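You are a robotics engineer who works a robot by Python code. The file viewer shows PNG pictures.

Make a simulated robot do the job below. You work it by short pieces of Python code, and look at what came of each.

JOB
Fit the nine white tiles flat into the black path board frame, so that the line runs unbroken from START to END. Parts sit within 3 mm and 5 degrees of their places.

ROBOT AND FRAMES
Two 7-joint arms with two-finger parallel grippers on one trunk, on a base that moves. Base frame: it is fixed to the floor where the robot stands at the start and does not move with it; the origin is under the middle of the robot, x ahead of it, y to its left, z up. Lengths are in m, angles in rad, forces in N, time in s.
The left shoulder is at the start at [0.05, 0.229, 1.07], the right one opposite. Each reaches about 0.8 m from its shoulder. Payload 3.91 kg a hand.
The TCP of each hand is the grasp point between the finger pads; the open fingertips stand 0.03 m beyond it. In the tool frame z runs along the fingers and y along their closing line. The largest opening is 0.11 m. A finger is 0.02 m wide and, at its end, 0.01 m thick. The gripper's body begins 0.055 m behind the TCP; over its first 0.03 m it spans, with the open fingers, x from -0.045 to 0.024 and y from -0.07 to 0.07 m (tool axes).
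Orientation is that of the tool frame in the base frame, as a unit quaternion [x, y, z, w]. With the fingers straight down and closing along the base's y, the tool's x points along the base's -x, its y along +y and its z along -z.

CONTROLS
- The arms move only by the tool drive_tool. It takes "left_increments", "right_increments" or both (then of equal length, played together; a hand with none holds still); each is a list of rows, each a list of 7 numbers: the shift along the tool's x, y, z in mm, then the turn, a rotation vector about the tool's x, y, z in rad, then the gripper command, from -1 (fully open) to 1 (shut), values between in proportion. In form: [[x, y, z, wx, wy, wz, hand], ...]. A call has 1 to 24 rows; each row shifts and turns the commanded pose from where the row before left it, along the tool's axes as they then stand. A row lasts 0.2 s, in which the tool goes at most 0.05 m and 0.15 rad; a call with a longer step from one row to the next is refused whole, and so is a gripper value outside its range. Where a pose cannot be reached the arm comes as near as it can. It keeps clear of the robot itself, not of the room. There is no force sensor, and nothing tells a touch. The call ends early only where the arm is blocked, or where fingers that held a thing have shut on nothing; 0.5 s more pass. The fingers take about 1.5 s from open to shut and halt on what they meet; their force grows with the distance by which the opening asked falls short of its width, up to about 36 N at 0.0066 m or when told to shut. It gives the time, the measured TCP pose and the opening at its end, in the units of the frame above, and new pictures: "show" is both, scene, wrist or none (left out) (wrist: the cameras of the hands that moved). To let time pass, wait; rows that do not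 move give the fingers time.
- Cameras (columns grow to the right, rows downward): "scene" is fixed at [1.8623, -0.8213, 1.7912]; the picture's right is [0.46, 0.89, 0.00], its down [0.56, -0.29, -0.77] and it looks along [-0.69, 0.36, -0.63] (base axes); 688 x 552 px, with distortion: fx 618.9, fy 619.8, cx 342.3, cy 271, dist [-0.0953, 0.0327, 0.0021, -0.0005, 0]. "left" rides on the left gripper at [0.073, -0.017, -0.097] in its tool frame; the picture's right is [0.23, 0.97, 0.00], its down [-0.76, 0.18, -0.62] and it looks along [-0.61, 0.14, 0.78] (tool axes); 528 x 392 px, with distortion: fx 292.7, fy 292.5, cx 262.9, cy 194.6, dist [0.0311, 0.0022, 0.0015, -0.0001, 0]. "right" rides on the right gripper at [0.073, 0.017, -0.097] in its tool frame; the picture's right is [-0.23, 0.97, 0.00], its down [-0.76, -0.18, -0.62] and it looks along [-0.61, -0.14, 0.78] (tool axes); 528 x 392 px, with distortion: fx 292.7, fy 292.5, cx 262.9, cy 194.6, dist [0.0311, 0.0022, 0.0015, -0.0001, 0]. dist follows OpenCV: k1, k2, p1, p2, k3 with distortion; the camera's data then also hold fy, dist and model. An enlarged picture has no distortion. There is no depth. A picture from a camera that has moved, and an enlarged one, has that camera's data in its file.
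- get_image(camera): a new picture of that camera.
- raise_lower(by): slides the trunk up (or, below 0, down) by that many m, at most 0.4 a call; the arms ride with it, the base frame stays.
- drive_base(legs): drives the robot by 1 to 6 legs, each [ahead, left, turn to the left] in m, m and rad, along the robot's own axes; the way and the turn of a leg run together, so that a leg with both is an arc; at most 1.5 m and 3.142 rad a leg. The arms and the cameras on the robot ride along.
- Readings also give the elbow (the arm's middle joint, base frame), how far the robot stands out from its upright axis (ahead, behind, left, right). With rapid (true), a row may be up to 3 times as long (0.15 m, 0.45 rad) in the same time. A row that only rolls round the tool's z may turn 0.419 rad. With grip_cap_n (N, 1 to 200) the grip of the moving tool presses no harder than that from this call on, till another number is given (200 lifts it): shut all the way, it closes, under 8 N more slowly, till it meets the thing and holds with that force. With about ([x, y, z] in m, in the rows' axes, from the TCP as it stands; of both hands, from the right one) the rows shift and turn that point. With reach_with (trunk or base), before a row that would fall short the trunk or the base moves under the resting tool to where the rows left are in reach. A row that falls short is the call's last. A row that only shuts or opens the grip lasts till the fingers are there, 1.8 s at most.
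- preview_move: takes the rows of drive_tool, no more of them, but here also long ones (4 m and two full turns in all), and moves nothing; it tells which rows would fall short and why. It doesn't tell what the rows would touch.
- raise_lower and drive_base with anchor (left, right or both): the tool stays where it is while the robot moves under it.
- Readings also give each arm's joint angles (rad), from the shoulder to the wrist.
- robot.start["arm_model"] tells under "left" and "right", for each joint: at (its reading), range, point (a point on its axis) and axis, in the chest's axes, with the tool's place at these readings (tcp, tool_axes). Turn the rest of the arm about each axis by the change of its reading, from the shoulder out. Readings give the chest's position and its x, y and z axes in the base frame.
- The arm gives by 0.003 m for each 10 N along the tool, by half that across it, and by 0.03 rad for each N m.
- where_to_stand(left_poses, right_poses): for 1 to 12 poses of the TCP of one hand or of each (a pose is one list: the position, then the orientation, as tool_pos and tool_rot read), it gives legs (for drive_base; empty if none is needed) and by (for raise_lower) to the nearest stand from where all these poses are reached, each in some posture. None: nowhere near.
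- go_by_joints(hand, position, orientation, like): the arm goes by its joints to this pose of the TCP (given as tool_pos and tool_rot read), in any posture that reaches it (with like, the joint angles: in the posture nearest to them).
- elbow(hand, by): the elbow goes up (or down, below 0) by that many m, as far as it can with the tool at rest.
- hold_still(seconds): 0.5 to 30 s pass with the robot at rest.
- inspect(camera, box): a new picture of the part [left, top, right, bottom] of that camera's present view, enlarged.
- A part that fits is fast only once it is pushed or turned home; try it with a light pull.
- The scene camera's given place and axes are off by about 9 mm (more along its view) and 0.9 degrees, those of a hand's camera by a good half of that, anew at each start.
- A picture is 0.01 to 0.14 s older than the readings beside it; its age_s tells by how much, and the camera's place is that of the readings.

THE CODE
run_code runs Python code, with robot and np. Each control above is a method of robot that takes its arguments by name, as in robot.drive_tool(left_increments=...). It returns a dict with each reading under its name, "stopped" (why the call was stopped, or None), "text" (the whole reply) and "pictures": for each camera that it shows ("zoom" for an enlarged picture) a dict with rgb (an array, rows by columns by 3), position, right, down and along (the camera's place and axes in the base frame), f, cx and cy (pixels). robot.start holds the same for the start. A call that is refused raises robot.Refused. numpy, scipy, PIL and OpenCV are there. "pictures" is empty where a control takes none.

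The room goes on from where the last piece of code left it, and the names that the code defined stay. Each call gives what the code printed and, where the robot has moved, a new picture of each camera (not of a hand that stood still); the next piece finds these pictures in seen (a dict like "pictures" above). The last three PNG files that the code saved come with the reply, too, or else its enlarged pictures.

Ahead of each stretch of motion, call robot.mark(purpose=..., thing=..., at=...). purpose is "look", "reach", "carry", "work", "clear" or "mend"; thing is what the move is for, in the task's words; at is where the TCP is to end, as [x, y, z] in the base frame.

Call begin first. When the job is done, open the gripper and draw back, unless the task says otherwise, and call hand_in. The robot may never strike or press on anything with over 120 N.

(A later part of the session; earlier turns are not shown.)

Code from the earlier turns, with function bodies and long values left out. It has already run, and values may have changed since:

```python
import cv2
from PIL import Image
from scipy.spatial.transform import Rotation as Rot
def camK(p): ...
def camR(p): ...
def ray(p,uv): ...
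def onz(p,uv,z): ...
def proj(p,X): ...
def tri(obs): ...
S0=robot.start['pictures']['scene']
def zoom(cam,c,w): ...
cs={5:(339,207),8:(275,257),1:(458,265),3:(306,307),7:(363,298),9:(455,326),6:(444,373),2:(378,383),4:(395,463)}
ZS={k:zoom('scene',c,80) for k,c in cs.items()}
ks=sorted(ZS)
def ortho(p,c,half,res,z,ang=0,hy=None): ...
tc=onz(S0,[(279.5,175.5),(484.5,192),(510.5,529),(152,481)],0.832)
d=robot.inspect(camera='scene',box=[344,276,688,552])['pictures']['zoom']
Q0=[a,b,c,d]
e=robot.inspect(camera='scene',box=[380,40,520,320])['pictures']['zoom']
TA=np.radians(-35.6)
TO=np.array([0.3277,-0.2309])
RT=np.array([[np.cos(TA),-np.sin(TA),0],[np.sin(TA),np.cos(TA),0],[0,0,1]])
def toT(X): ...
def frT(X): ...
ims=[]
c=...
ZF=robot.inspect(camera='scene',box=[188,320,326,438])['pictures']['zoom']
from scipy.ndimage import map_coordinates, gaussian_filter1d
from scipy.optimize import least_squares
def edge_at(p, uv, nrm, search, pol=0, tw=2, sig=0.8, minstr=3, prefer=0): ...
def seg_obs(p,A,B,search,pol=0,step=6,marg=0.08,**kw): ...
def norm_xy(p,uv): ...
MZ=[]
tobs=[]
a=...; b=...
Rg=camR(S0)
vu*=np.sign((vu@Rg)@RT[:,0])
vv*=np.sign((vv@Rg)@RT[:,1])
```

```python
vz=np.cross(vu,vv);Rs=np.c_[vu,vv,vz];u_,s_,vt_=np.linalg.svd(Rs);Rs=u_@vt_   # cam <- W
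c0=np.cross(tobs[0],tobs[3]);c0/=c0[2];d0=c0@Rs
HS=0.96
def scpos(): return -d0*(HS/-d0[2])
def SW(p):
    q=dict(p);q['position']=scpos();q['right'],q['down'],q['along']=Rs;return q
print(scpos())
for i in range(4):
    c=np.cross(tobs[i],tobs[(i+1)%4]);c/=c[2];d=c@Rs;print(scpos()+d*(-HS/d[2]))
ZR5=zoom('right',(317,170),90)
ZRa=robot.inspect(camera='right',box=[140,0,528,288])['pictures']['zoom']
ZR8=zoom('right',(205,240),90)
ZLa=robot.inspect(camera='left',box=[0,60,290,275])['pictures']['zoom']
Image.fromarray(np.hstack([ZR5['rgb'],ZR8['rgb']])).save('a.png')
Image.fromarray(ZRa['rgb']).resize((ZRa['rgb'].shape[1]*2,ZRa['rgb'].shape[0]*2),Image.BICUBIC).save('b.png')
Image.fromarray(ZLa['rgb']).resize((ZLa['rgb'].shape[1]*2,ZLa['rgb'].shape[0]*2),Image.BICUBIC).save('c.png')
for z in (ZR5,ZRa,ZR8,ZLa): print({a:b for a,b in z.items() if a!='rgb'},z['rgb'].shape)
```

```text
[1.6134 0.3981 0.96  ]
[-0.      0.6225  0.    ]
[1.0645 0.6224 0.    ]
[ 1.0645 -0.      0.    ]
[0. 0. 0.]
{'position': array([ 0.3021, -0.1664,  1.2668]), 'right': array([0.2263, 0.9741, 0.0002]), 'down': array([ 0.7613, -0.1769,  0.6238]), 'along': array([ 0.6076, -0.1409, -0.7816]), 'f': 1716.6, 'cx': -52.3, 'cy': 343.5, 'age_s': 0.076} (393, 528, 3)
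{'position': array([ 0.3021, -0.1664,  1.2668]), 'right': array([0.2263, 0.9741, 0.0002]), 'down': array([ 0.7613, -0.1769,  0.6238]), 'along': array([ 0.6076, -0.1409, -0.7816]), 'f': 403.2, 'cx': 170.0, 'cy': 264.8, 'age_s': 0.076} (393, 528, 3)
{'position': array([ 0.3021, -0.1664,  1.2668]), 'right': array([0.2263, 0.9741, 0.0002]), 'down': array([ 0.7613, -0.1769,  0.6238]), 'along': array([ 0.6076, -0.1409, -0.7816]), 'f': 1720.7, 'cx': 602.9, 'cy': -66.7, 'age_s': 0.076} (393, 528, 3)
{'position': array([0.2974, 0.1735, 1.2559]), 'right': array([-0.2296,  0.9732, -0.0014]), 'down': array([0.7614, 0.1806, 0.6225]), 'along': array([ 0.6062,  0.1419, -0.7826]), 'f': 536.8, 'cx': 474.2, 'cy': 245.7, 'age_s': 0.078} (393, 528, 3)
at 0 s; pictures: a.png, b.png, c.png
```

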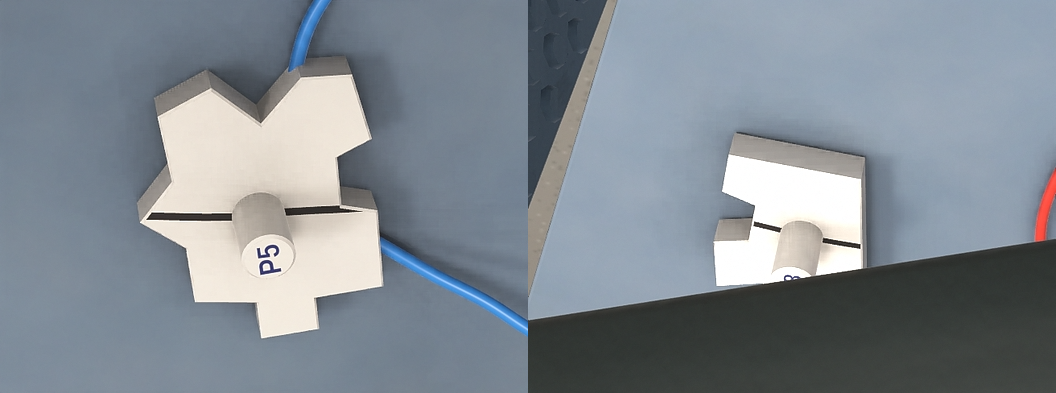

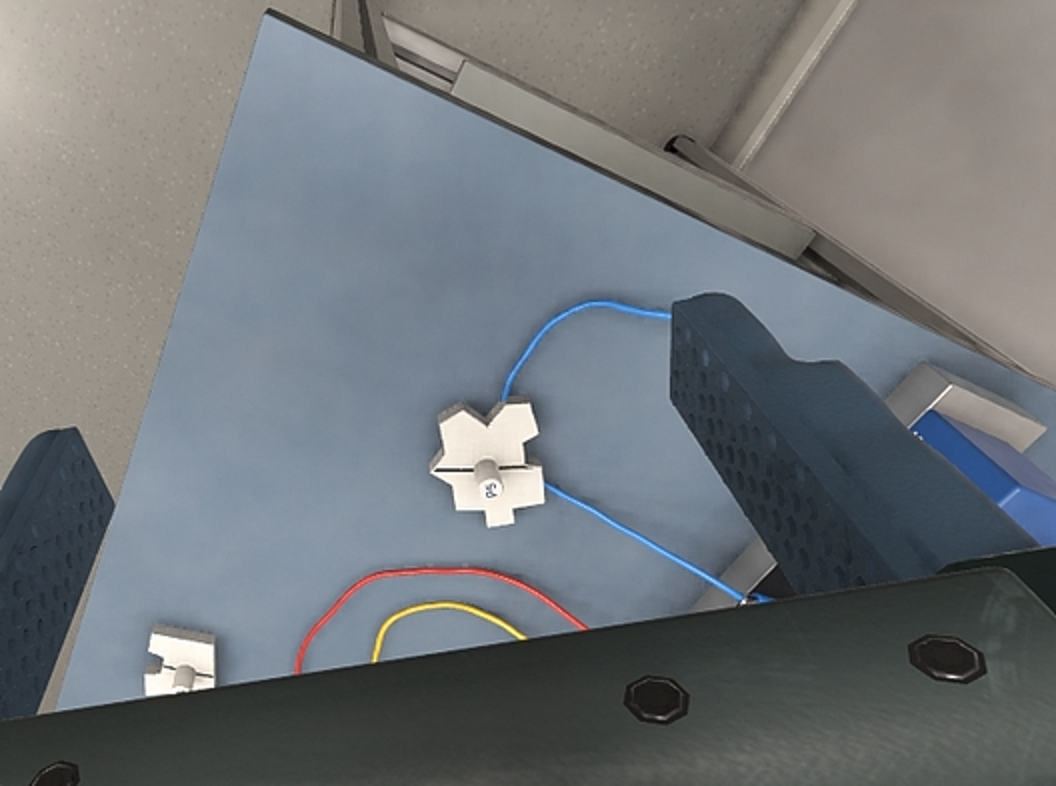

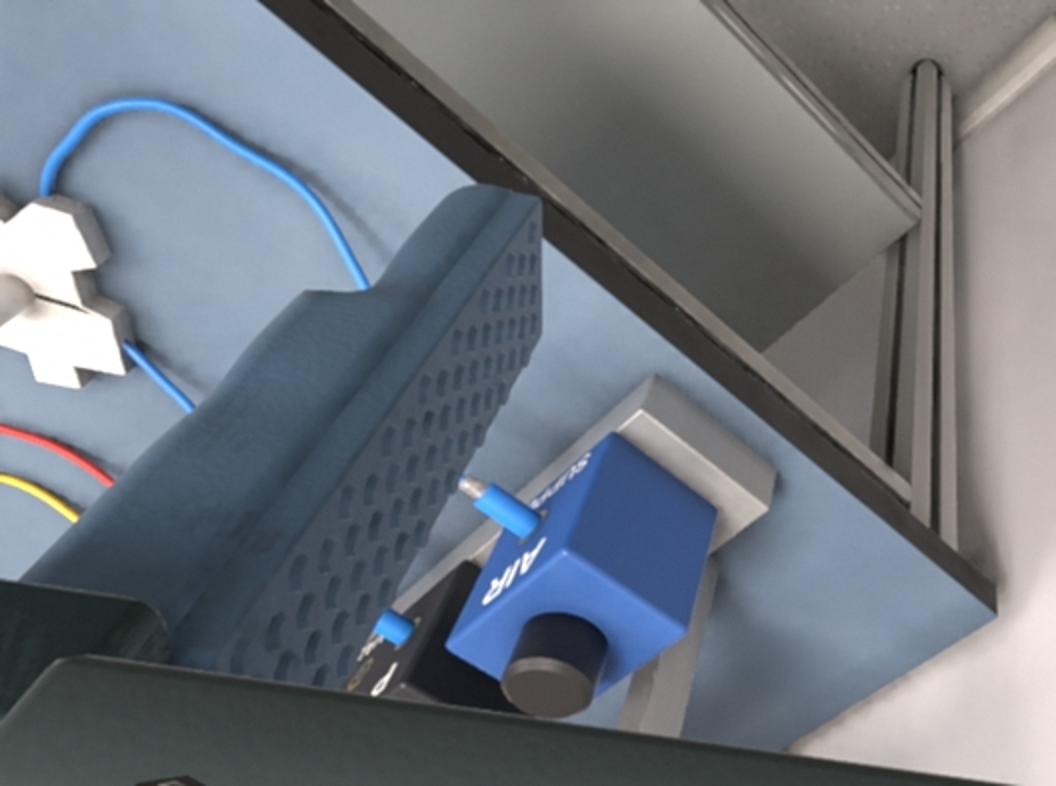

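```python
a=zoom('scene',(398,478),34)['rgb'];b=zoom('scene',(240,337),30)['rgb'];c=zoom('scene',(303,343),34)['rgb'];d=zoom('scene',(377,392),36)['rgb']
Image.fromarray(np.vstack([np.hstack([a[:500,:680],d[:500,:680]]),np.hstack([b[:500,:680],c[:500,:680]])])).save('a.png')
```

```text
at 0 s; pictures: a.png
```

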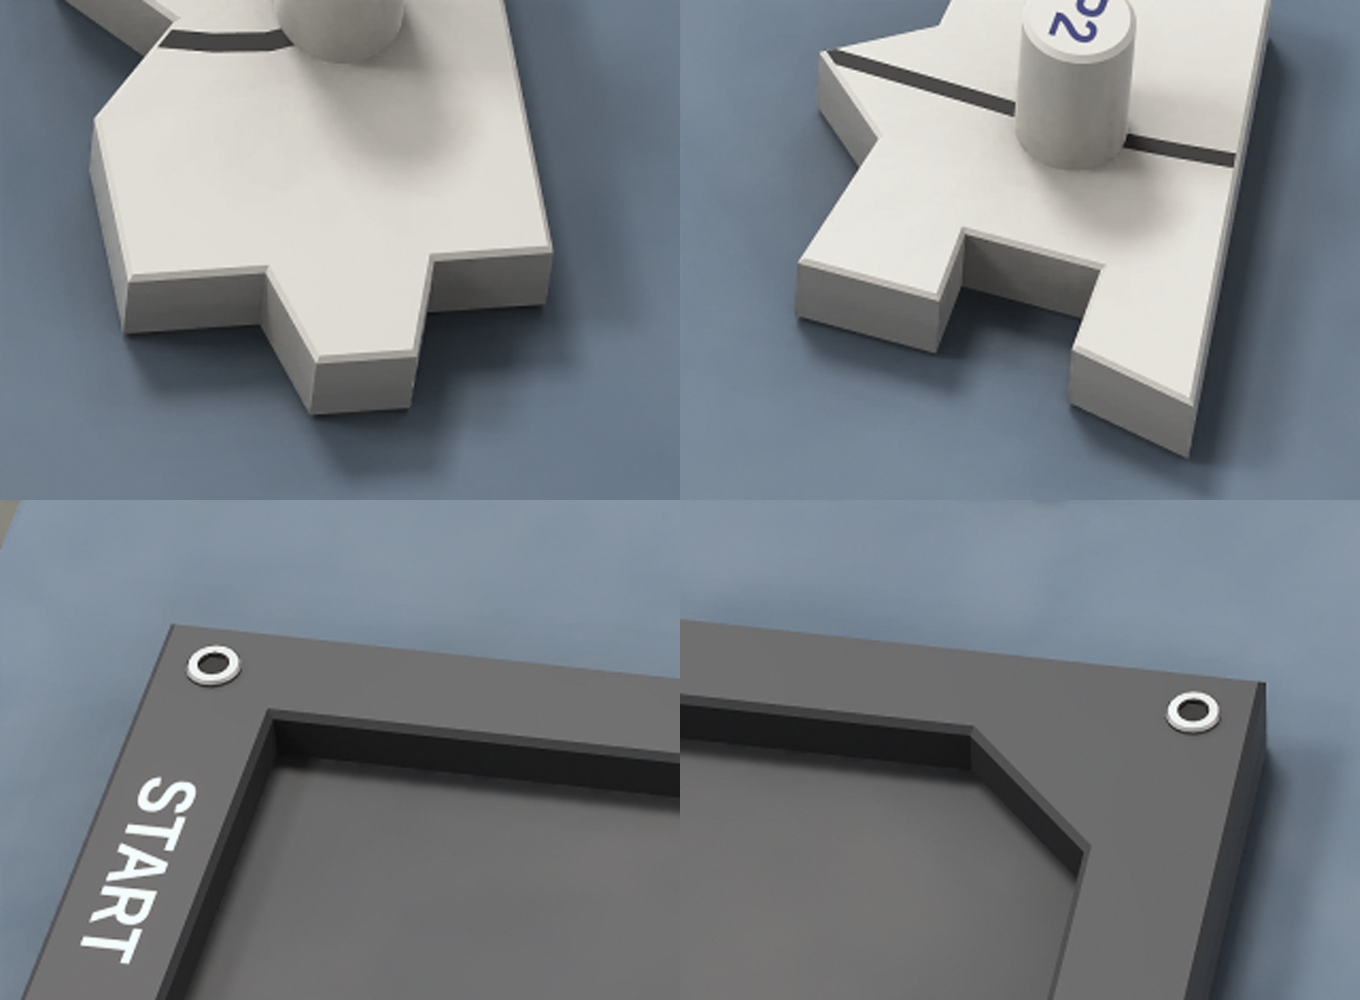

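```python
lib=r'''
from matplotlib.path import Path as _P
'''
def H4(R=np.eye(3),t=(0,0,0)):
    M=np.eye(4);M[:3,:3]=R;M[:3,3]=t;return M
def inv(M): return H4(M[:3,:3].T,-M[:3,:3].T@M[:3,3])
def Rz(a): return Rot.from_rotvec([0,0,a]).as_matrix()
def X6(x): return H4(Rot.from_rotvec(x[3:6]).as_matrix(),x[:3])
def L6(M): return np.r_[M[:3,3],Rot.from_matrix(M[:3,:3]).as_rotvec()]
def ap(M,X): return np.asarray(X,float)@M[:3,:3].T+M[:3,3]
def camT(p): return H4(camR(p).T,p['position'])     # frame <- cam
def setcam(p,M):
    q=dict(p);q['position']=M[:3,3].copy();q['right'],q['down'],q['along']=M[:3,:3].T;return q
def pj(p,Xc): return np.c_[p['f']*Xc[:,0]/Xc[:,2]+p['cx'],p['f']*Xc[:,1]/Xc[:,2]+p['cy']]
def inpoly(V,P):
    x,y=P[...,0][...,None],P[...,1][...,None];A=V;B=np.roll(V,-1,0)
    c=((A[:,1]>y)!=(B[:,1]>y))&(x<(B[:,0]-A[:,0])*(y-A[:,1])/(B[:,1]-A[:,1]+1e-15)+A[:,0])
    return c.sum(-1)%2==1
G_=dict(T=0.012,c=0.0006,zb=0.0,r=0.007,kh=0.022,kc=0.001)
def edge2(p,uv,nrm,search,h,pol,tw=2,sig=0.8,minstr=2.0):
    if 'fl' not in p: p['fl']=p['rgb'].astype(np.float32)
    im=p['fl'];st=0.25;ext=search+3+float(np.max(h))
    s=np.arange(-int(ext/st),int(ext/st)+1)*st;t=np.arange(-tw,tw+1)
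    tan=np.c_[-nrm[:,1],nrm[:,0]]
    P=uv[:,None,None,:]+s[None,:,None,None]*nrm[:,None,None,:]+t[None,None,:,None]*tan[:,None,None,:]
    H,W=im.shape[:2];n=len(uv)
    ok=((P[...,0]>=0)&(P[...,0]<=W-1)&(P[...,1]>=0)&(P[...,1]<=H-1)).all((1,2))
    Pf=P.reshape(n,-1,2).astype(np.float32)
    pr=cv2.remap(im,Pf[...,0],Pf[...,1],cv2.INTER_LINEAR).reshape(n,len(s),len(t),3).mean(2)
    g=gaussian_filter1d(pr,sig/st,axis=1,order=1)/st
    G=np.sqrt((g**2).mean(-1));G=G*((np.sign(g.sum(-1))*pol[:,None])>=0)
    r=np.arange(n);j=np.arange(len(s))[None,:];rr=np.broadcast_to(r[:,None],G.shape)
    G=np.sqrt(np.maximum(0,map_coordinates(G,[rr,j-h[:,None]/st],order=1)*map_coordinates(G,[rr,j+h[:,None]/st],order=1)))
    pk=np.zeros_like(G,bool);pk[:,1:-1]=(G[:,1:-1]>=G[:,:-2])&(G[:,1:-1]>=G[:,2:])
    Gm=G*pk*(np.abs(s)<=search)*np.exp(-0.5*(s/search)**2)
    i=np.clip(Gm.argmax(1),1,len(s)-2);a,b,c=G[r,i-1],G[r,i],G[r,i+1]
    off=s[i]+st*np.clip(0.5*(a-c)/np.minimum(a-2*b+c,-1e-9),-1,1)
    return off,b,ok&(b>minstr)&(Gm.max(1)>0)
# sample rows: kind, edge, t ; kinds 0 mid chamfer,1 top inset,2 outer under chamfer,3 bottom ; 4..8 knob
def tile_pts(m,S,g=None):
    g=g or G_;V=m['V'];kd=S[:,0].astype(int);X=np.zeros((len(S),3));D=X.copy();O=X.copy()
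    a=kd<4;e=S[a,1].astype(int);A=V[e];B=V[(e+1)%len(V)];d=(B-A)/np.linalg.norm(B-A,axis=1)[:,None];n=np.c_[d[:,1],-d[:,0]]
    ins=np.array([.5,1,0,0])[kd[a]]*g['c'];z=np.array([g['T']-g['c']/2,g['T'],g['T']-g['c'],g['zb']])[kd[a]]
    X[a]=np.c_[A+S[a,2:3]*(B-A)-ins[:,None]*n,z];D[a,:2]=d;O[a,:2]=n
    b=~a;th=S[b,1];k=kd[b]-4;n=np.c_[np.cos(th),np.sin(th)];top=g['T']+g['kh']
    rr=g['r']-np.array([.5,1,0,0,0])[k]*g['kc'];z=np.array([top-g['kc']/2,top,top-g['kc'],g['T'],g['T']])[k]+(k==4)*S[b,2]*g['kh']
    X[b]=np.c_[m['k']+rr[:,None]*n,z];O[b,:2]=n
    D[b]=np.where((k==4)[:,None],[0,0,1.],np.c_[-n[:,1],n[:,0],0*th])
    return X,D,O
def tile_blocks(m,X,C,pad=0.0,knob=True,body=True):
    # are the rays X->C (tile frame) blocked by this tile?
    d=C-X;d/=np.linalg.norm(d,axis=1)[:,None];bl=np.zeros(len(X),bool)
    w=np.r_[m['k'],0.015]-X;tm=(w*d).sum(1);near=(np.linalg.norm(w-tm[:,None]*d,axis=1)<0.065)&(tm>-0.065)
    if not near.any(): return bl
    Xn,dn=X[near],d[near];b=np.zeros(len(Xn),bool);dz=np.where(np.abs(dn[:,2])<1e-3,1e-3,dn[:,2])
    if body:
        for z in np.linspace(0.0003,G_['T']-G_['c'],10):
            t=(z-Xn[:,2])/dz;b|=(t>0.0008)&inpoly(m['V'],(Xn+t[:,None]*dn)[:,:2])
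    if knob:
        for z in np.linspace(G_['T'],G_['T']+G_['kh'],12):
            t=(z-Xn[:,2])/dz;b|=(t>0.0008)&(np.linalg.norm((Xn+t[:,None]*dn)[:,:2]-m['k'],axis=1)<G_['r']+pad)
    bl[near]=b;return bl
def tile_samples(m,C,step=0.0015,knob=True,bottom=True):
    V=m['V'];S=[]
    for e in range(len(V)):
        A=V[e];B=V[(e+1)%len(V)];L=np.linalg.norm(B-A);d=(B-A)/L;n=np.array([d[1],-d[0]])
        for s in np.linspace(0.0018,L-0.0018,max(2,int(L/step))):
            v=C-np.r_[A+s*d,G_['T']];ang=np.degrees(np.arctan2(v[:2]@n,v[2]))
            if ang>7:
                S.append((0,e,s/L))
                if bottom: S.append((3,e,s/L))
            elif ang<-45: S.append((1,e,s/L))
            elif ang<-1: S.append((2,e,s/L))
    S=np.array(S);X,D,O=tile_pts(m,S)
    bl=tile_blocks(m,X,C,0.0012)|tile_blocks(m,X+0.001*D,C)|tile_blocks(m,X-0.001*D,C);S=list(S[~bl])
    if knob:
        v=C-np.r_[m['k'],G_['T']+G_['kh']];az=np.arctan2(v[1],v[0]);hd=np.linalg.norm(v[:2])
        for th in np.arange(0,6.28,0.2):
            ang=np.degrees(np.arctan2(hd*np.cos(th)-G_['r'],v[2]))
            if ang>7: S+=[(4,az+th,0),(7,az+th,0)]
            elif ang<-45: S.append((5,az+th,0))
            elif ang<-1: S.append((6,az+th,0))
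        if hd>0.02:
            for sg in(-1,1):
                for t in np.linspace(.08,.88,10): S.append((8,az+sg*np.arccos(G_['r']/hd),t))
    return np.array(S)
def detect(p,M,X,D,O,kd,search,ch,free=False,**kw):
    # M: cam<-object. O: outward direction; returns uv, normal, ok
    Xc=ap(M,X);front=Xc[:,2]>0.02;Xc[~front,2]=0.02
    uv=pj(p,Xc);t=pj(p,Xc+1e-4*D@M[:3,:3].T)-uv;t/=np.linalg.norm(t,axis=1)[:,None];nr=np.c_[t[:,1],-t[:,0]]
    o=pj(p,Xc+1e-4*O@M[:3,:3].T)-uv;nr*=np.sign((o*nr).sum(1))[:,None]
    h=np.abs(((pj(p,Xc+(0.5*ch[:,None]*(O-[0,0,1]))@M[:3,:3].T)-uv)*nr).sum(1))
    H,W=p['rgb'].shape[:2];ins=front&(uv[:,0]>0)&(uv[:,0]<W)&(uv[:,1]>0)&(uv[:,1]<H)
    ok=np.zeros(len(X),bool);out=uv.copy()
    if ins.any():
        off,st,k=edge2(p,uv[ins],nr[ins],search,h[ins],kd[ins],**kw);ok[ins]=k;out[ins]+=off[:,None]*nr[ins]
    return out,nr,ok
def tile_detect(p,M,m,S,search,**kw):
    X,D,O=tile_pts(m,S);k=S[:,0]
    return detect(p,M,X,D,O,np.where(k<=4,-1,0)*(k!=3),search,(k==0)*G_['c']+(k==4)*G_['kc'],**kw)
PV={1:[(145,111),(137,178),(79,206),(127,241),(95,310),(184,335),(237,292),(270,355),(358,370),(390,141)],
2:[(587,126),(556,279),(644,301),(672,362),(728,326),(817,358),(831,281),(785,273),(798,201),(855,211),(882,146)],
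3:[(1226,75),(1064,178),(1037,286),(1122,422),(1355,234)],
4:[(51,661),(119,854),(195,837),(232,779),(289,811),(371,791),(358,726),(401,700),(392,656),(341,650),(331,597)],
5:[(761,546),(671,609),(678,655),(625,688),(592,664),(528,726),(549,773),(617,787),(598,858),(653,895),(722,844),(784,851),(801,783),(864,738),(835,673),(882,639),(846,583),(805,611)],
6:[(1148,530),(1129,616),(1085,616),(1061,672),(1090,712),(1047,805),(1102,853),(1154,812),(1162,878),(1226,905),(1332,651)],
7:[(172,1003),(110,1265),(297,1387),(343,1271),(358,1226),(360,1178),(349,1132),(326,1091),(292,1058),(251,1036)],
8:[(578,1144),(598,1324),(671,1314),(681,1265),(754,1256),(776,1300),(865,1273),(835,1214),(883,1159),(833,1118),(834,1062)],
9:[(1227,1034),(1029,1222),(1066,1260),(1110,1237),(1144,1274),(1121,1319),(1164,1363),(1220,1286),(1268,1309),(1316,1261),(1294,1216),(1350,1164)]}
KB={1:(243,218),2:(705,224),3:(1183,231),4:(214,702),5:(720,732),6:(1184,717),7:(227,1204),8:(711,1189),9:(1198,1170)}
YAW0={1:173,2:-11,3:33,4:13,5:-146,6:67,7:69,8:186,9:43}
TM={};TP={}
for k in ks:
    c=onz(S0,[cs[k]],0.844)[0];P=(np.array(PV[k]+[KB[k]],float)-[480*((k-1)%3)+240,480*((k-1)//3)+240])*[0.00025,-0.00025]
    X=c+np.c_[P,np.zeros(len(P))]@RT.T
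    Xw=onz(SW(ZS[k]),proj(ZS[k],X),G_['T'])
    TP[k]=H4(Rz(np.radians(YAW0[k])),[Xw[-1,0],Xw[-1,1],0])
    TM[k]=dict(V=ap(inv(TP[k]),Xw[:-1])[:,:2],k=np.zeros(2))
TS=camT(SW(S0))
def draw(p,M,m,sc=2,im=None,col=(255,0,0)):
    if im is None: im=cv2.resize(p['rgb'],None,fx=sc,fy=sc,interpolation=cv2.INTER_CUBIC)
    S=tile_samples(m,inv(M)[:3,3]);uv=proj(setcam(p,np.eye(4)),ap(M,tile_pts(m,S)[0]))
    for u in uv:
        if np.abs(u).max()<5000: cv2.circle(im,(int(((u[0]+.5)*sc-.5)*8),int(((u[1]+.5)*sc-.5)*8)),8,col,-1,cv2.LINE_AA,3)
    return im
def fit_shape(k,search,gk=()):
    p=ZS[k];M=inv(TS)@TP[k];m=TM[k];S=tile_samples(m,inv(M)[:3,3],0.001)
    uv,nr,ok=tile_detect(p,M,m,S,search);S,uv,nr=S[ok],uv[ok],nr[ok];n=m['V'].size
    def un(x):
        g=dict(G_)
        for i,a in enumerate(gk): g[a]+=x[n+2+i]*1e-3
        return dict(V=m['V']+x[:n].reshape(-1,2)*1e-3,k=m['k']+x[n:n+2]*1e-3),g
    def f(x):
        mm,g=un(x);return np.r_[((pj(p,ap(M,tile_pts(mm,S,g)[0]))-uv)*nr).sum(1),x*0.2]
    r=least_squares(f,np.zeros(n+2+len(gk)),loss='soft_l1',f_scale=0.4);TM[k],g=un(r.x)
    return np.median(np.abs(r.fun[:len(S)])),ok.mean(),[round(g[a]*1e3,2) for a in gk]
for k in ks:
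    for s in (7,4,3): o=fit_shape(k,s,('zb','r','kh'))
    print(k,o,TM[k]['k'])
ims=[draw(ZS[k],inv(TS)@TP[k],TM[k],1)[60:500,130:570] for k in ks]
Image.fromarray(np.vstack([np.hstack(ims[i*3:i*3+3]) for i in range(3)])).save('tiles.png')
```

```text
1 (np.float64(0.06364348269680865), np.float64(0.9905362776025236), [np.float64(0.83), np.float64(7.49), np.float64(22.29)]) [-0.0007 -0.0003]
2 (np.float64(0.03870633714556687), np.float64(0.9823529411764705), [np.float64(0.86), np.float64(7.38), np.float64(22.1)]) [ 0.0002 -0.0001]
3 (np.float64(0.04110299491025926), np.float64(0.9862068965517241), [np.float64(0.89), np.float64(7.36), np.float64(22.08)]) [0.0003 0.0002]
4 (np.float64(0.05326352816247841), np.float64(0.9904761904761905), [np.float64(0.86), np.float64(7.32), np.float64(22.05)]) [ 0.0002 -0.0001]
5 (np.float64(0.14648863461054096), np.float64(0.9979035639412998), [np.float64(1.09), np.float64(7.38), np.float64(22.21)]) [-0.0005  0.0003]
6 (np.float64(0.03295886047128201), np.float64(0.9869281045751634), [np.float64(0.88), np.float64(7.28), np.float64(22.13)]) [ 0.0004 -0.0002]
7 (np.float64(0.041143800499971905), np.float64(0.9951456310679612), [np.float64(0.88), np.float64(7.49), np.float64(22.25)]) [ 0.0001 -0.    ]
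8 (np.float64(0.06116532863960033), np.float64(0.9860335195530726), [np.float64(0.88), np.float64(7.49), np.float64(22.19)]) [-0.0001 -0.    ]
9 (np.float64(0.042447159050194416), np.float64(0.9810874704491725), [np.float64(0.87), np.float64(7.4), np.float64(22.24)]) [-0.0002 -0.001 ]
at 0 s; pictures: tiles.png
```

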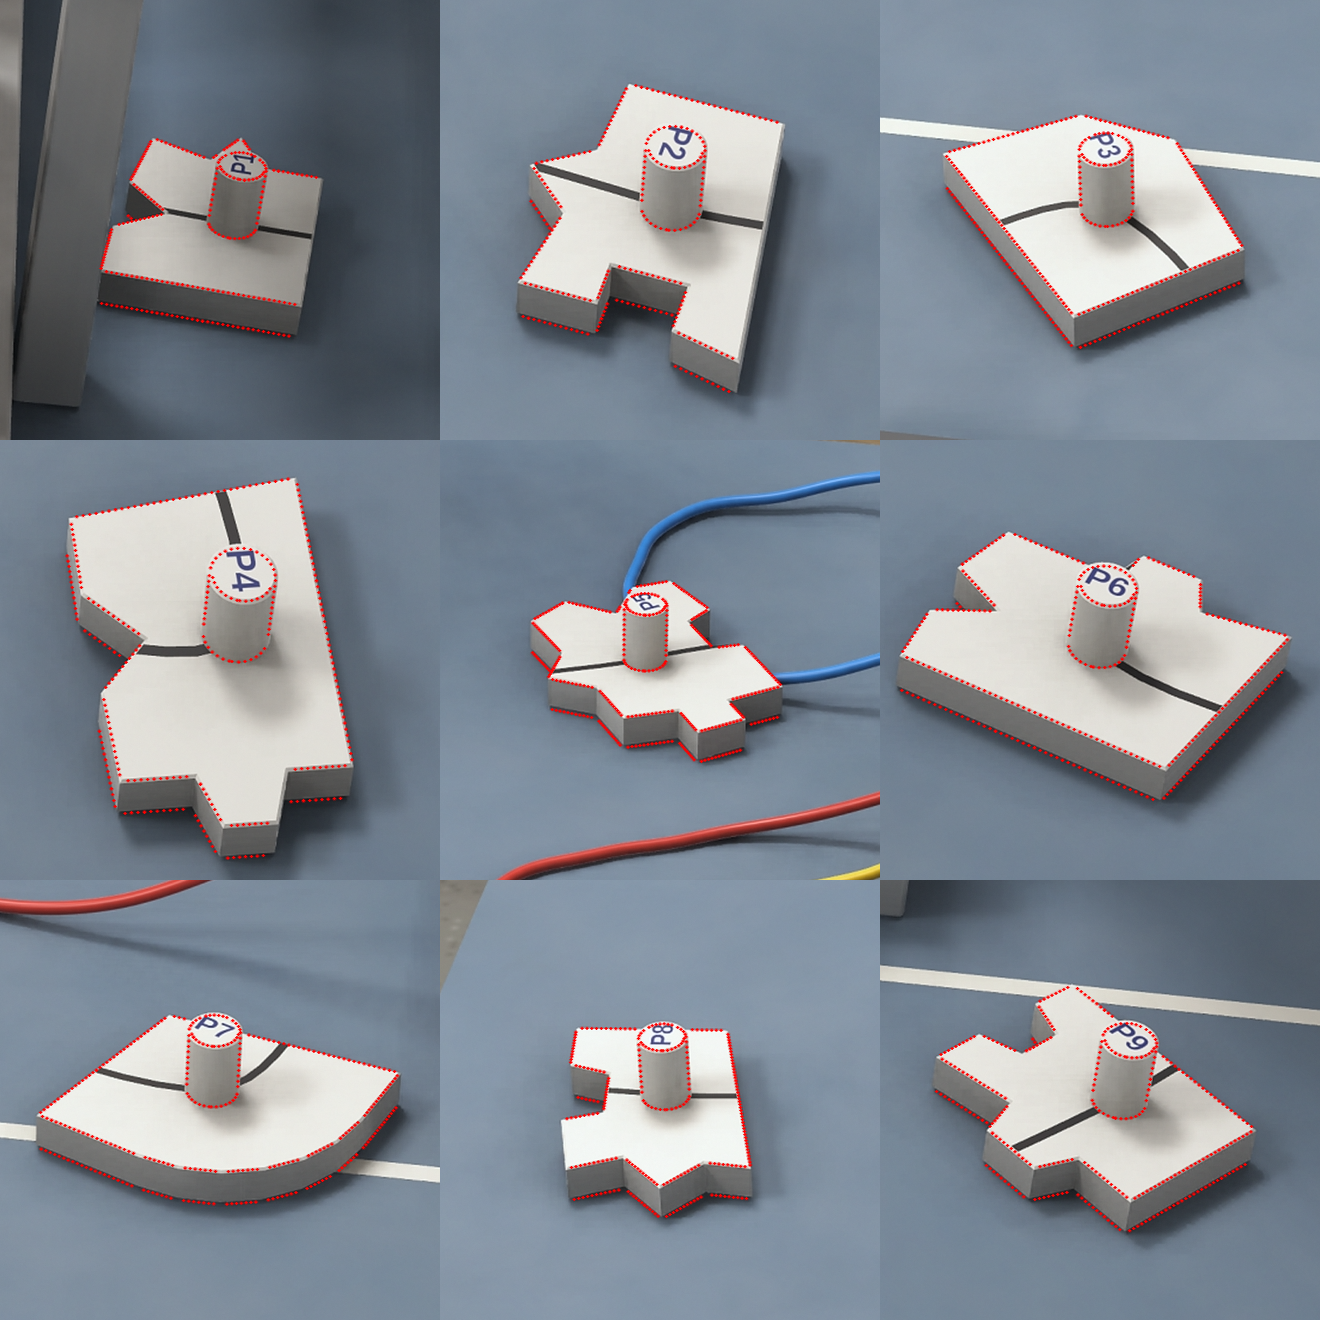

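```python
G_.update(zb=0.00087,r=0.0074,kh=0.02215)
GF=dict(T=0.015,c=0.001,zo=0.0005,zf=0.006)
def fr0(P):
    P=(np.array(P,float)-[560,480])*[0.00025,-0.00025];X=frT([0.79,0.135,0.847])+np.c_[P,np.zeros(len(P))]@RT.T
    return onz(SW(ZF),proj(ZF,X),GF['T'])
Fo=fr0([(85,78),(75,882),(1048,881),(1055,78)])
Fi=fr0([(148,238),(230,158),(987,157),(984,612),(978,665),(958,714),(928,754),(890,781),(845,797),(797,803),(141,803)])
d=Fo[2]-Fo[1]+Fo[3]-Fo[0];TF=H4(Rz(np.arctan2(d[1],d[0])),np.r_[Fo.mean(0)[:2],0])
FM=dict(o=ap(inv(TF),Fo)[:,:2],i=ap(inv(TF),Fi)[:,:2])
def frame_pts(fm,S,gf=None):
    gf=gf or GF;X=np.zeros((len(S),3));D=X.copy();O=X.copy()
    for j,(key,zb) in enumerate((('o','zo'),('i','zf'))):
        a=S[:,3]==j
        if a.any(): X[a],D[a],O[a]=tile_pts(dict(V=fm[key],k=np.zeros(2)),S[a],dict(G_,T=gf['T'],c=gf['c'],zb=gf[zb]))
    return X,D,O
def frame_blocks(X,C):
    d=C-X;d/=np.linalg.norm(d,axis=1)[:,None];b=np.zeros(len(X),bool)
    for z in np.linspace(0.001,GF['T']-GF['c'],10):
        t=(z-X[:,2])/d[:,2];P=(X+t[:,None]*d)[:,:2];b|=(t>0.0008)&inpoly(FM['o'],P)&~inpoly(FM['i'],P)
    return b
def frame_samples(C,step=0.003,bottom=True):
    S=[]
    for j,key in enumerate('oi'):
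        V=FM[key]
        for e in range(len(V)):
            A=V[e];B=V[(e+1)%len(V)];L=np.linalg.norm(B-A);d=(B-A)/L;n=np.array([d[1],-d[0]])
            for s in np.linspace(0.003,L-0.003,max(3,int(L/step))):
                v=C-np.r_[A+s*d,GF['T']];ang=np.degrees(np.arctan2(v[:2]@n,v[2]))
                if ang>4:
                    S.append((0,e,s/L,j))
                    if bottom and ang>8: S.append((3,e,s/L,j))
                elif ang<-45: S.append((1,e,s/L,j))
                elif ang<-1: S.append((2 if j==0 else 1,e,s/L,j))
    S=np.array(S);return S[~frame_blocks(frame_pts(FM,S)[0],C)]
def frame_detect(p,M,S,search,**kw):
    X,D,O=frame_pts(FM,S);k=S[:,0]
    pol=np.where(k==0,-1,np.where((S[:,3]==1)&(k==1),-1,1))
    return detect(p,M,X,D,O,pol,search,(k==0)*GF['c'],**kw)
ZFs=[zoom('scene',c,90) for c in ((245,352),(290,358),(228,398),(278,404))]
def fit_frame(search):
    M=inv(TS)@TF;S=frame_samples(inv(M)[:3,3],0.002);ob=[]
    for p in ZFs:
        uv,nr,ok=frame_detect(p,M,S,search,minstr=1.2);ob.append((p,S[ok],uv[ok],nr[ok]))
    n=FM['i'].size;gk=('c','zo','zf')
    def un(x):
        g=dict(GF)
        for i,a in enumerate(gk): g[a]+=x[8+n+i]*1e-3
        return dict(o=FM['o']+x[:8].reshape(-1,2)*1e-3,i=FM['i']+x[8:8+n].reshape(-1,2)*1e-3),g
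    def f(x):
        fm,g=un(x);return np.concatenate([((pj(p,ap(M,frame_pts(fm,S,g)[0]))-uv)*nr).sum(1) for p,S,uv,nr in ob]+[x*0.1])
    r=least_squares(f,np.zeros(8+n+3),loss='soft_l1',f_scale=0.4);fm,g=un(r.x);FM.update(fm);GF.update(g)
    return np.median(np.abs(r.fun))
for s in (10,6,4,3): print(fit_frame(s),GF)
print(L6(TF));print(FM['o']*1e3);print(FM['i']*1e3)
def drawF(p,M,sc=1,im=None,col=(0,255,0)):
    if im is None: im=cv2.resize(p['rgb'],None,fx=sc,fy=sc,interpolation=cv2.INTER_CUBIC)
    Xc=ap(M,frame_pts(FM,frame_samples(inv(M)[:3,3]))[0]);uv=proj(setcam(p,np.eye(4)),Xc[Xc[:,2]>0.02])
    for u in uv:
        if np.abs(u).max()<5000: cv2.circle(im,(int(((u[0]+.5)*sc-.5)*8),int(((u[1]+.5)*sc-.5)*8)),8,col,-1,cv2.LINE_AA,3)
    return im
ims=[drawF(p,inv(TS)@TF)[:540,:680] for p in ZFs]
Image.fromarray(np.vstack([np.hstack(ims[:2]),np.hstack(ims[2:])])).save('a.png')
```

```text
0.21323266549247366 {'T': 0.015, 'c': np.float64(0.005413615505367772), 'zo': np.float64(0.0016925484145099091), 'zf': np.float64(0.007150863986787086)}
0.08693520537625758 {'T': 0.015, 'c': np.float64(0.007592272814435307), 'zo': np.float64(0.00020567693583788084), 'zf': np.float64(0.005043329618068946)}
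0.09039338262110191 {'T': 0.015, 'c': np.float64(0.01057216541393208), 'zo': np.float64(0.0019423584400290242), 'zf': np.float64(0.007329009981194309)}
0.07781934157768072 {'T': 0.015, 'c': np.float64(0.008953533474395708), 'zo': np.float64(0.00256868588780657), 'zf': np.float64(0.007075963776840223)}
[ 0.8046  0.1358  0.      0.      0.     -0.0005]
[[-131.4249  103.1439]
 [-131.3454 -103.9446]
 [ 122.9208 -103.7848]
 [ 122.6625  102.999 ]]
[[-106.5312   60.0956]
 [ -94.2797   72.4585]
 [  96.8417   72.3714]
 [  96.9508  -34.7728]
 [  95.6457  -44.8709]
 [  91.9339  -53.83  ]
 [  84.0133  -64.2207]
 [  70.1727  -71.7494]
 [  62.9126  -81.2977]
 [  60.191   -80.7605]
 [-106.4667  -80.8186]]
at 0 s; pictures: a.png
```

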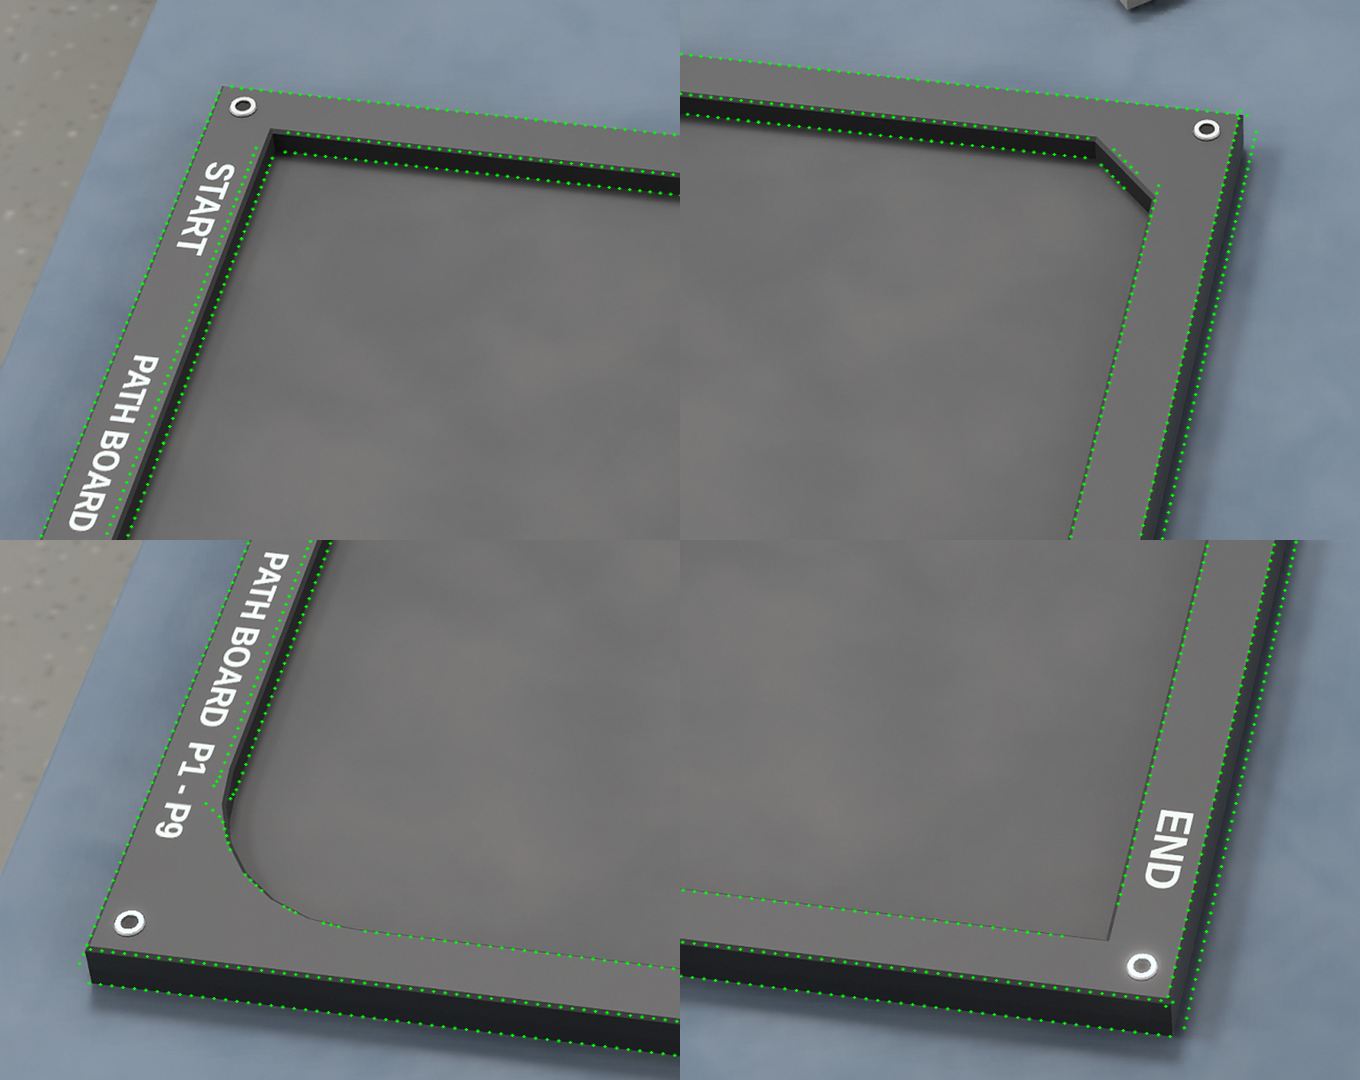

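```python
GF=dict(T=0.015,c=0.001,zo=0.0005,zf=0.006,a=0.123,b=0.102,ai=0.107,bi=0.082,cut=0.0205,R=0.048)
def mkFM(g):
    a,b,ai,bi,c,R=[g[k] for k in('a','b','ai','bi','cut','R')];th=np.linspace(0,-np.pi/2,7)
    return dict(o=np.array([(-a,b),(-a,-b),(a,-b),(a,b)]),i=np.array([(-ai,bi-c),(-ai+c,bi),(ai,bi)]+[(ai-R+R*np.cos(t),-bi+R+R*np.sin(t)) for t in th]+[(-ai,-bi)]))
FM=mkFM(GF)
def P2(x,y,a,z=0): return H4(Rz(a),[x,y,z])
def fit_frame(search,gk=('a','b','ai','bi','cut','R','zo','zf'),pr=False):
    global TF
    M=inv(TS)@TF;S=frame_samples(inv(M)[:3,3],0.002);ob=[]
    for p in ZFs:
        uv,nr,ok=frame_detect(p,M,S,search,minstr=1.2);ob.append((p,S[ok],uv[ok],nr[ok]))
    def un(x):
        g=dict(GF)
        for i,a in enumerate(gk): g[a]+=x[3+i]*1e-3
        return P2(x[0]*1e-3,x[1]*1e-3,x[2]*1e-2),g
    def f(x):
        D,g=un(x);return np.concatenate([((pj(p,ap(M@D,frame_pts(mkFM(g),S,g)[0]))-uv)*nr).sum(1) for p,S,uv,nr in ob]+[x*0.1])
    r=least_squares(f,np.zeros(3+len(gk)),loss='soft_l1',f_scale=0.4);D,g=un(r.x);FM.update(mkFM(g));GF.update(g);TF=TF@D
    if pr:
        SS=np.vstack([o[1] for o in ob]);rs=r.fun[:len(SS)]
        for key in sorted(set(map(tuple,SS[:,[3,1,0]].astype(int).tolist()))):
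            a=(SS[:,[3,1,0]]==key).all(1);print(key,a.sum(),round(np.median(rs[a]),2),round(rs[a].std(),2))
    return np.median(np.abs(r.fun))
for s in (8,6,4,3,3): e=fit_frame(s)
fit_frame(3,pr=True)
print(e,{k:round(float(v)*1e3,2) for k,v in GF.items()},L6(TF))
ims=[drawF(p,inv(TS)@TF)[:540,:680] for p in ZFs]
Image.fromarray(np.vstack([np.hstack(ims[:2]),np.hstack(ims[2:])])).save('a.png')
for k in ks:
    TP[k]=TP[k]@P2(*TM[k]['k'],0);TM[k]=dict(V=TM[k]['V']-TM[k]['k'],k=np.zeros(2))
    print(k,(TM[k]['V']*1e3).round(1).tolist())
```

```text
(0, 0, 2) 152 -0.12 0.08
(0, 1, 2) 157 0.02 0.06
(0, 2, 0) 140 -0.02 0.16
(0, 2, 3) 141 -0.05 0.19
(0, 3, 0) 153 0.14 0.48
(0, 3, 3) 23 -2.41 0.38
(1, 0, 0) 14 -0.03 0.02
(1, 0, 3) 14 0.04 0.05
(1, 1, 1) 130 -0.21 0.43
(1, 2, 1) 98 0.12 0.17
(1, 3, 1) 5 0.26 0.05
(1, 4, 1) 5 0.13 0.01
(1, 5, 1) 5 -0.05 0.03
(1, 6, 1) 5 -0.08 0.03
(1, 8, 0) 5 -0.02 0.01
(1, 8, 3) 5 0.05 0.06
(1, 9, 0) 118 0.01 0.04
(1, 9, 3) 119 0.01 0.07
(1, 10, 0) 122 -0.14 0.08
(1, 10, 3) 121 -0.01 0.12
0.10834936897301284 {'T': 15.0, 'c': 1.0, 'zo': 0.95, 'zf': 6.89, 'a': 122.57, 'b': 100.58, 'ai': 105.75, 'bi': 80.6, 'cut': 20.23, 'R': 45.47} [ 0.8037  0.1356  0.      0.      0.     -0.0001]
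1 [[30.0, -23.6], [30.0, -6.0], [43.7, 2.0], [30.0, 9.9], [36.0, 27.9], [12.3, 31.9], [0.3, 19.7], [-10.0, 34.1], [-32.7, 34.8], [-32.8, -23.5]]
2 [[-35.3, 18.6], [-35.1, -20.7], [-12.0, -22.0], [-2.1, -36.0], [9.7, -23.9], [33.8, -27.8], [33.7, -8.2], [21.6, -8.3], [21.5, 10.4], [35.7, 10.4], [39.5, 27.8]]
3 [[29.4, 27.5], [-19.0, 28.1], [-39.1, 8.6], [-39.7, -31.9], [35.2, -24.3]]
4 [[-38.9, 20.0], [-32.4, -31.8], [-12.6, -31.8], [-0.4, -19.8], [11.7, -31.0], [33.5, -30.1], [33.6, -14.0], [45.7, -10.0], [45.8, 1.1], [33.7, 5.5], [33.8, 19.7]]
5 [[-33.4, -34.5], [-4.9, -34.0], [-2.8, -24.1], [14.8, -23.7], [19.0, -33.8], [40.7, -29.5], [42.5, -15.7], [30.1, -3.7], [44.1, 8.6], [37.9, 24.5], [15.4, 23.5], [3.5, 34.3], [-8.8, 21.9], [-28.0, 21.6], [-31.8, 3.5], [-46.0, 3.4], [-45.6, -14.6], [-33.5, -14.4]]
6 [[39.6, 28.3], [17.2, 24.1], [13.0, 34.3], [-2.6, 34.2], [-3.7, 24.2], [-34.3, 24.0], [-40.1, 6.3], [-25.7, -1.8], [-40.1, -10.1], [-40.0, -27.8], [29.7, -27.4]]
7 [[42.0, 32.8], [-25.3, 22.8], [-37.2, -32.6], [-5.0, -33.7], [6.6, -32.5], [17.6, -28.4], [27.0, -21.6], [34.5, -12.5], [39.3, -1.8], [41.2, 9.9]]
8 [[33.5, -14.8], [32.3, 30.8], [13.6, 30.3], [10.0, 18.2], [-8.5, 17.7], [-12.8, 29.7], [-36.3, 25.2], [-30.0, 9.4], [-43.5, -3.1], [-31.4, -14.7], [-33.0, -28.6]]
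9 [[28.4, 22.4], [-40.1, 21.3], [-40.4, 7.8], [-28.2, 3.9], [-28.1, -8.6], [-40.1, -12.7], [-39.9, -28.3], [-15.9, -24.0], [-11.7, -36.0], [6.1, -35.8], [10.0, -23.6], [29.0, -23.3]]
at 0 s; pictures: a.png
```

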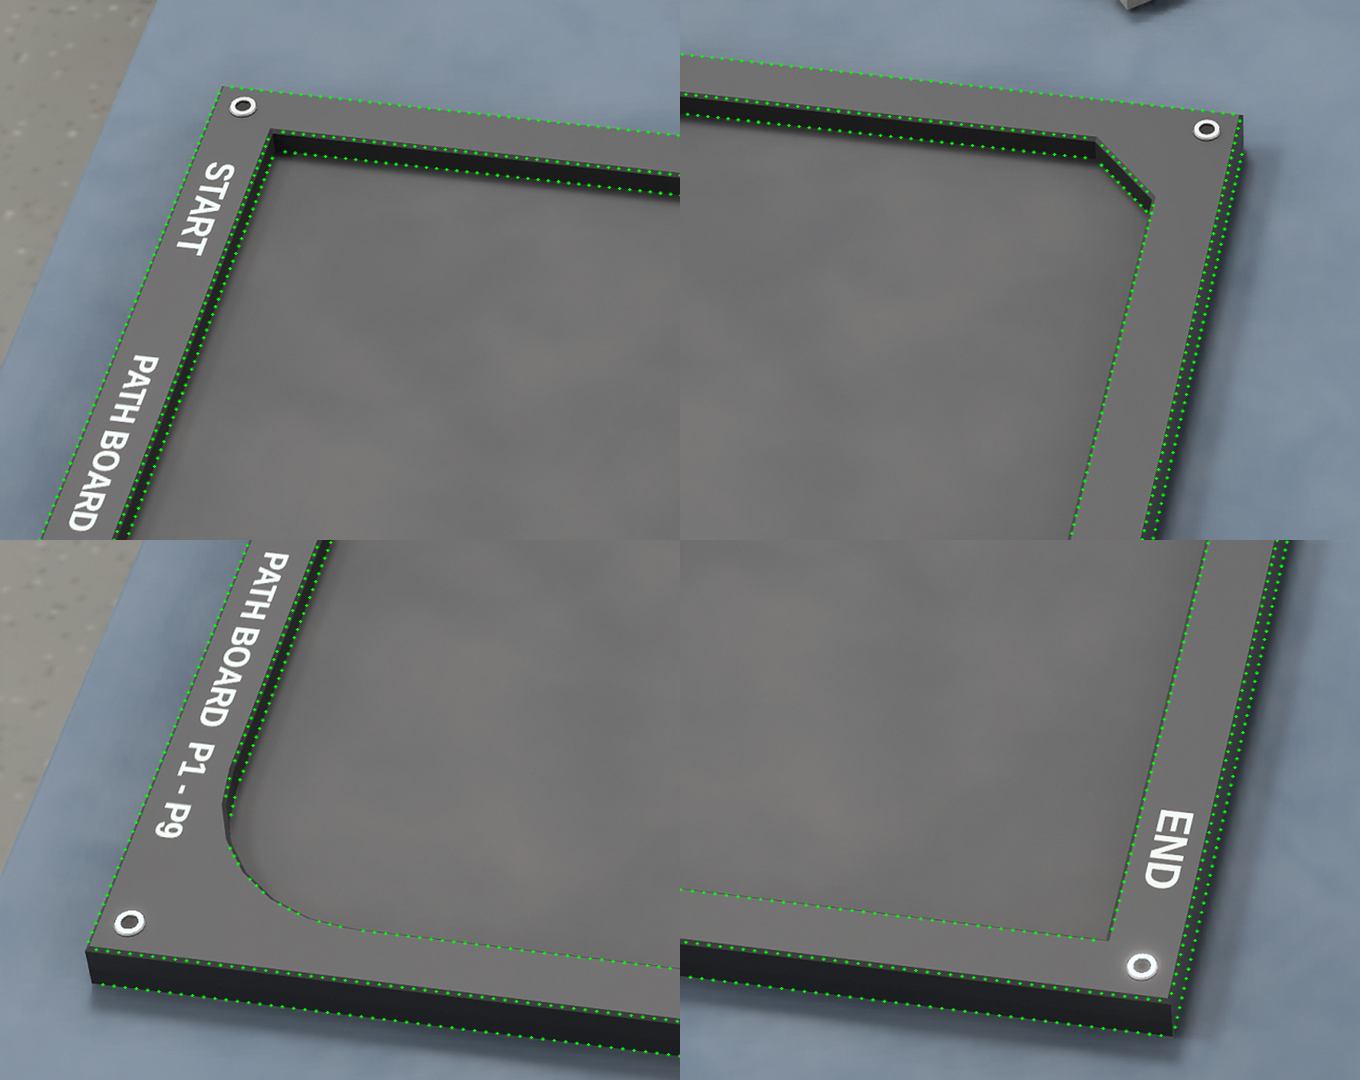

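```python
TABLE=np.array([(0,0),(1.0645,0),(1.0645,0.6225),(0,0.6225)])
def toolT(r,h): return H4(Rot.from_quat(r[h+'_tool_rot']).as_matrix(),r[h+'_tool_pos'])
HE0={h:inv(toolT(robot.start,h))@camT(robot.start['pictures'][h]) for h in('left','right')}
HE={h:HE0[h].copy() for h in HE0}
for h in HE: print(h,HE[h])
def seg_box(A,B,lo,hi):
    d=B-A;d=np.where(np.abs(d)<1e-9,1e-9,d);t0=(np.array(lo)-A)/d;t1=(np.array(hi)-A)/d
    a=np.minimum(t0,t1).max(1);b=np.maximum(t0,t1).min(1);return (a<b)&(b>0)&(a<1)
def grip_blocks(Xt,Ct,w,own):
    b=np.zeros(len(Xt),bool)
    for s in(-1,1):
        for z0,z1,th,xw in((0.0,0.0315,0.0145,0.0125),(-0.06,0.003,0.028,0.016)):
            y=sorted((s*(w/2-0.001),s*(w/2+th)));b|=seg_box(Xt,Ct,(-xw,y[0],z0),(xw,y[1],z1))
    if not own:
        b|=seg_box(Xt,Ct,(-0.05,-0.085,-0.22),(0.04,0.085,-0.05))|seg_box(Xt,Ct,(0,-0.045,-0.14),(0.1,0.045,-0.07))
    return b
BODY={'right':((60,266),(528,195)),'left':((0,218),(528,296))}
def hand_blocks(v,Xw):
    h=v['cam'];Xc=ap(inv(v['T']),Xw);z=np.maximum(Xc[:,2],1e-3);u=292.7*Xc[:,0]/z+262.9;w=292.7*Xc[:,1]/z+194.6
    (x0,y0),(x1,y1)=BODY[h]
    return (w>y0+(u-x0)*(y1-y0)/(x1-x0))|grip_blocks(ap(HE[h],Xc),HE[h][:3,3],v['w'],True)
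def obj_T(name,st): return st['TP'][name] if name in TM else (st['TF'] if name=='F' else np.eye(4))
def table_pts(S):
    return tile_pts(dict(V=TABLE,k=np.zeros(2)),S,dict(G_,T=0,c=0,zb=0))
def obj_pts(name,S,st):
    if name=='F': return frame_pts(mkFM(st['GF']),S,st['GF'])
    if name=='T': return table_pts(S)
    return tile_pts(st['TM'][name],S,st['G'])
def state(): return dict(TP=dict(TP),TM=dict(TM),TF=TF,GF=dict(GF),G=dict(G_))
def visible(v,name,step=1):
    st=state();st['TP'].update(v.get('TP',{}));To=obj_T(name,st);Cw=v['T'][:3,3];C=ap(inv(To),Cw)
    if name=='F': S=frame_samples(C,0.003*step)
    elif name=='T': S=np.array([(1,e,t) for e in range(4) for t in np.linspace(.01,.99,100)])
    else: S=tile_samples(TM[name],C,0.0015*step)
    X,D,O=obj_pts(name,S,st);Xw=ap(To,X);bl=np.zeros(len(S),bool)
    for k in TM:
        if k!=name:
            Mi=inv(st['TP'][k])
            for dx in (0,0.0006): bl|=tile_blocks(TM[k],ap(Mi@To,X+dx*O),ap(Mi,Cw),0.0015)
    if name!='F': bl|=frame_blocks(ap(inv(TF),Xw),ap(inv(TF),Cw))
    if v['cam']!='scene': bl|=hand_blocks(v,Xw)
    for Tt,w in v.get('hands',[]): bl|=grip_blocks(ap(inv(Tt),Xw),ap(inv(Tt),Cw),w,False)
    return S[~bl],To
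def observe(v,name,search,step=1):
    S,To=visible(v,name,step);M=inv(v['T'])@To;out=[]
    left=np.ones(len(S),bool)
    for p in v['pics']:
        if not left.any(): break
        s=S[left]
        if name=='F': uv,nr,ok=frame_detect(p,M,s,search,minstr=1.5,sig=v.get('sig',0.8))
        elif name=='T': uv,nr,ok=detect(p,M,*table_pts(s),np.zeros(len(s)),search,np.zeros(len(s)),sig=v.get('sig',0.8))
        else: uv,nr,ok=tile_detect(p,M,TM[name],s,search,sig=v.get('sig',0.8))
        if ok.any(): out.append((s[ok],norm_xy(p,uv[ok])[:,:2],nr[ok],np.full(ok.sum(),p['f'])))
        left[np.where(left)[0][ok]]=False
    if not out: return None
    S,xy,nr,f=[np.concatenate(a) for a in zip(*out)]
    return dict(v=v,name=name,S=S,xy=xy,nr=nr,f=f)
def ores(o,M,X):
    Xc=ap(M,X);return ((Xc[:,:2]/Xc[:,2:]-o['xy'])*o['nr']).sum(1)*o['f']
def show(v,p,names,sc=1):
    im=cv2.resize(p['rgb'],None,fx=sc,fy=sc,interpolation=cv2.INTER_CUBIC)
    for n in names:
        S,To=visible(v,n)
        if not len(S): continue
        Xc=ap(inv(v['T'])@To,obj_pts(n,S,state())[0]);uv=proj(setcam(p,np.eye(4)),Xc[Xc[:,2]>0.02])
        for u in uv:
            if np.abs(u).max()<5000: cv2.circle(im,(int(((u[0]+.5)*sc-.5)*8),int(((u[1]+.5)*sc-.5)*8)),7,(255,0,0) if n in TM else (0,255,0),-1,cv2.LINE_AA,3)
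    return im
# coarse: points
def tv(k,i,z=None): return ap(TP[k],np.r_[TM[k]['V'][i],G_['T']-0.0004 if z is None else z])
ptsR=[(ZRa,(133,7),np.zeros(3)),(ZR8,(729-528,154),tv(8,1)),(ZR8,(863-528,178),tv(8,0)),(ZR5,(140,222),tv(5,11)),(ZR5,(382,286),tv(5,0)),(ZR5,(261,338),tv(5,15)),(ZR5,(352,76),tv(5,5))]
ptsL=[(ZLa,(498,307),np.array([0,0.6225,0])),(ZLa,(62,187),tv(5,0)),(ZLa,(37,108),tv(5,5)),(ZLa,(18,190),tv(5,15))]
TWB=inv(H4(RT,[0.333,-0.215,0.83]))
def coarse(h,pts):
    T0=TWB@camT(robot.start['pictures'][h])
    def f(x):
        T=T0@X6(x);return np.r_[np.concatenate([pj(p,ap(inv(T),X[None]))[0]-uv for p,uv,X in pts]),x[:3]/0.015,x[3:]/0.008]
    r=least_squares(f,np.zeros(6));print(r.x,r.fun.round(1));return T0@X6(r.x)
def grid(h,n=3):
    w=528/n;hh=w*392/528;ps=[]
    for j in range(int(np.ceil(280/hh))):
        for i in range(n): ps.append(robot.inspect(camera=h,box=[int(i*w),int(j*hh),int((i+1)*w),int((j+1)*hh)])['pictures']['zoom'])
    return ps
VR0=dict(cam='right',T=coarse('right',ptsR),pics=[ZR5,ZR8]+grid('right'),w=0.11)
VL0=dict(cam='left',T=coarse('left',ptsL),pics=[zoom('left',(46,140),90)]+grid('left'),w=0.11,sig=1.0)
Image.fromarray(np.vstack([np.hstack([show(VR0,ZRa,[5,8,'T']),show(VR0,ZR5,[5])]),np.hstack([show(VL0,ZLa,[5,'T']),show(VL0,VL0['pics'][0],[5,'T'])])])).save('a.png')
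```

```text
left [[ 0.2277 -0.7631 -0.6049  0.0726]
 [ 0.9737  0.1791  0.1407 -0.0168]
 [ 0.001  -0.621   0.7838 -0.0978]
 [ 0.      0.      0.      1.    ]]
right [[-0.2262 -0.7626 -0.6061  0.0722]
 [ 0.9741 -0.1769 -0.141   0.0156]
 [ 0.0002 -0.6222  0.7828 -0.0984]
 [ 0.      0.      0.      1.    ]]
[-0.008  -0.0071  0.0067  0.0084  0.0024  0.0006] [-0.2  1.5  0.6 -0.3 -1.  -0.3 -0.7  1.6  1.1 -0.5 -0.8 -0.   0.7 -1.1 -0.5 -0.5  0.4  1.1  0.3  0.1]
[-0.0028 -0.0073  0.0183 -0.0006  0.0038  0.0088] [-0.4  0.4  1.1  0.2 -0.8 -0.6  0.2  0.  -0.2 -0.5  1.2 -0.1  0.5  1.1]
at 0 s; pictures: a.png
```

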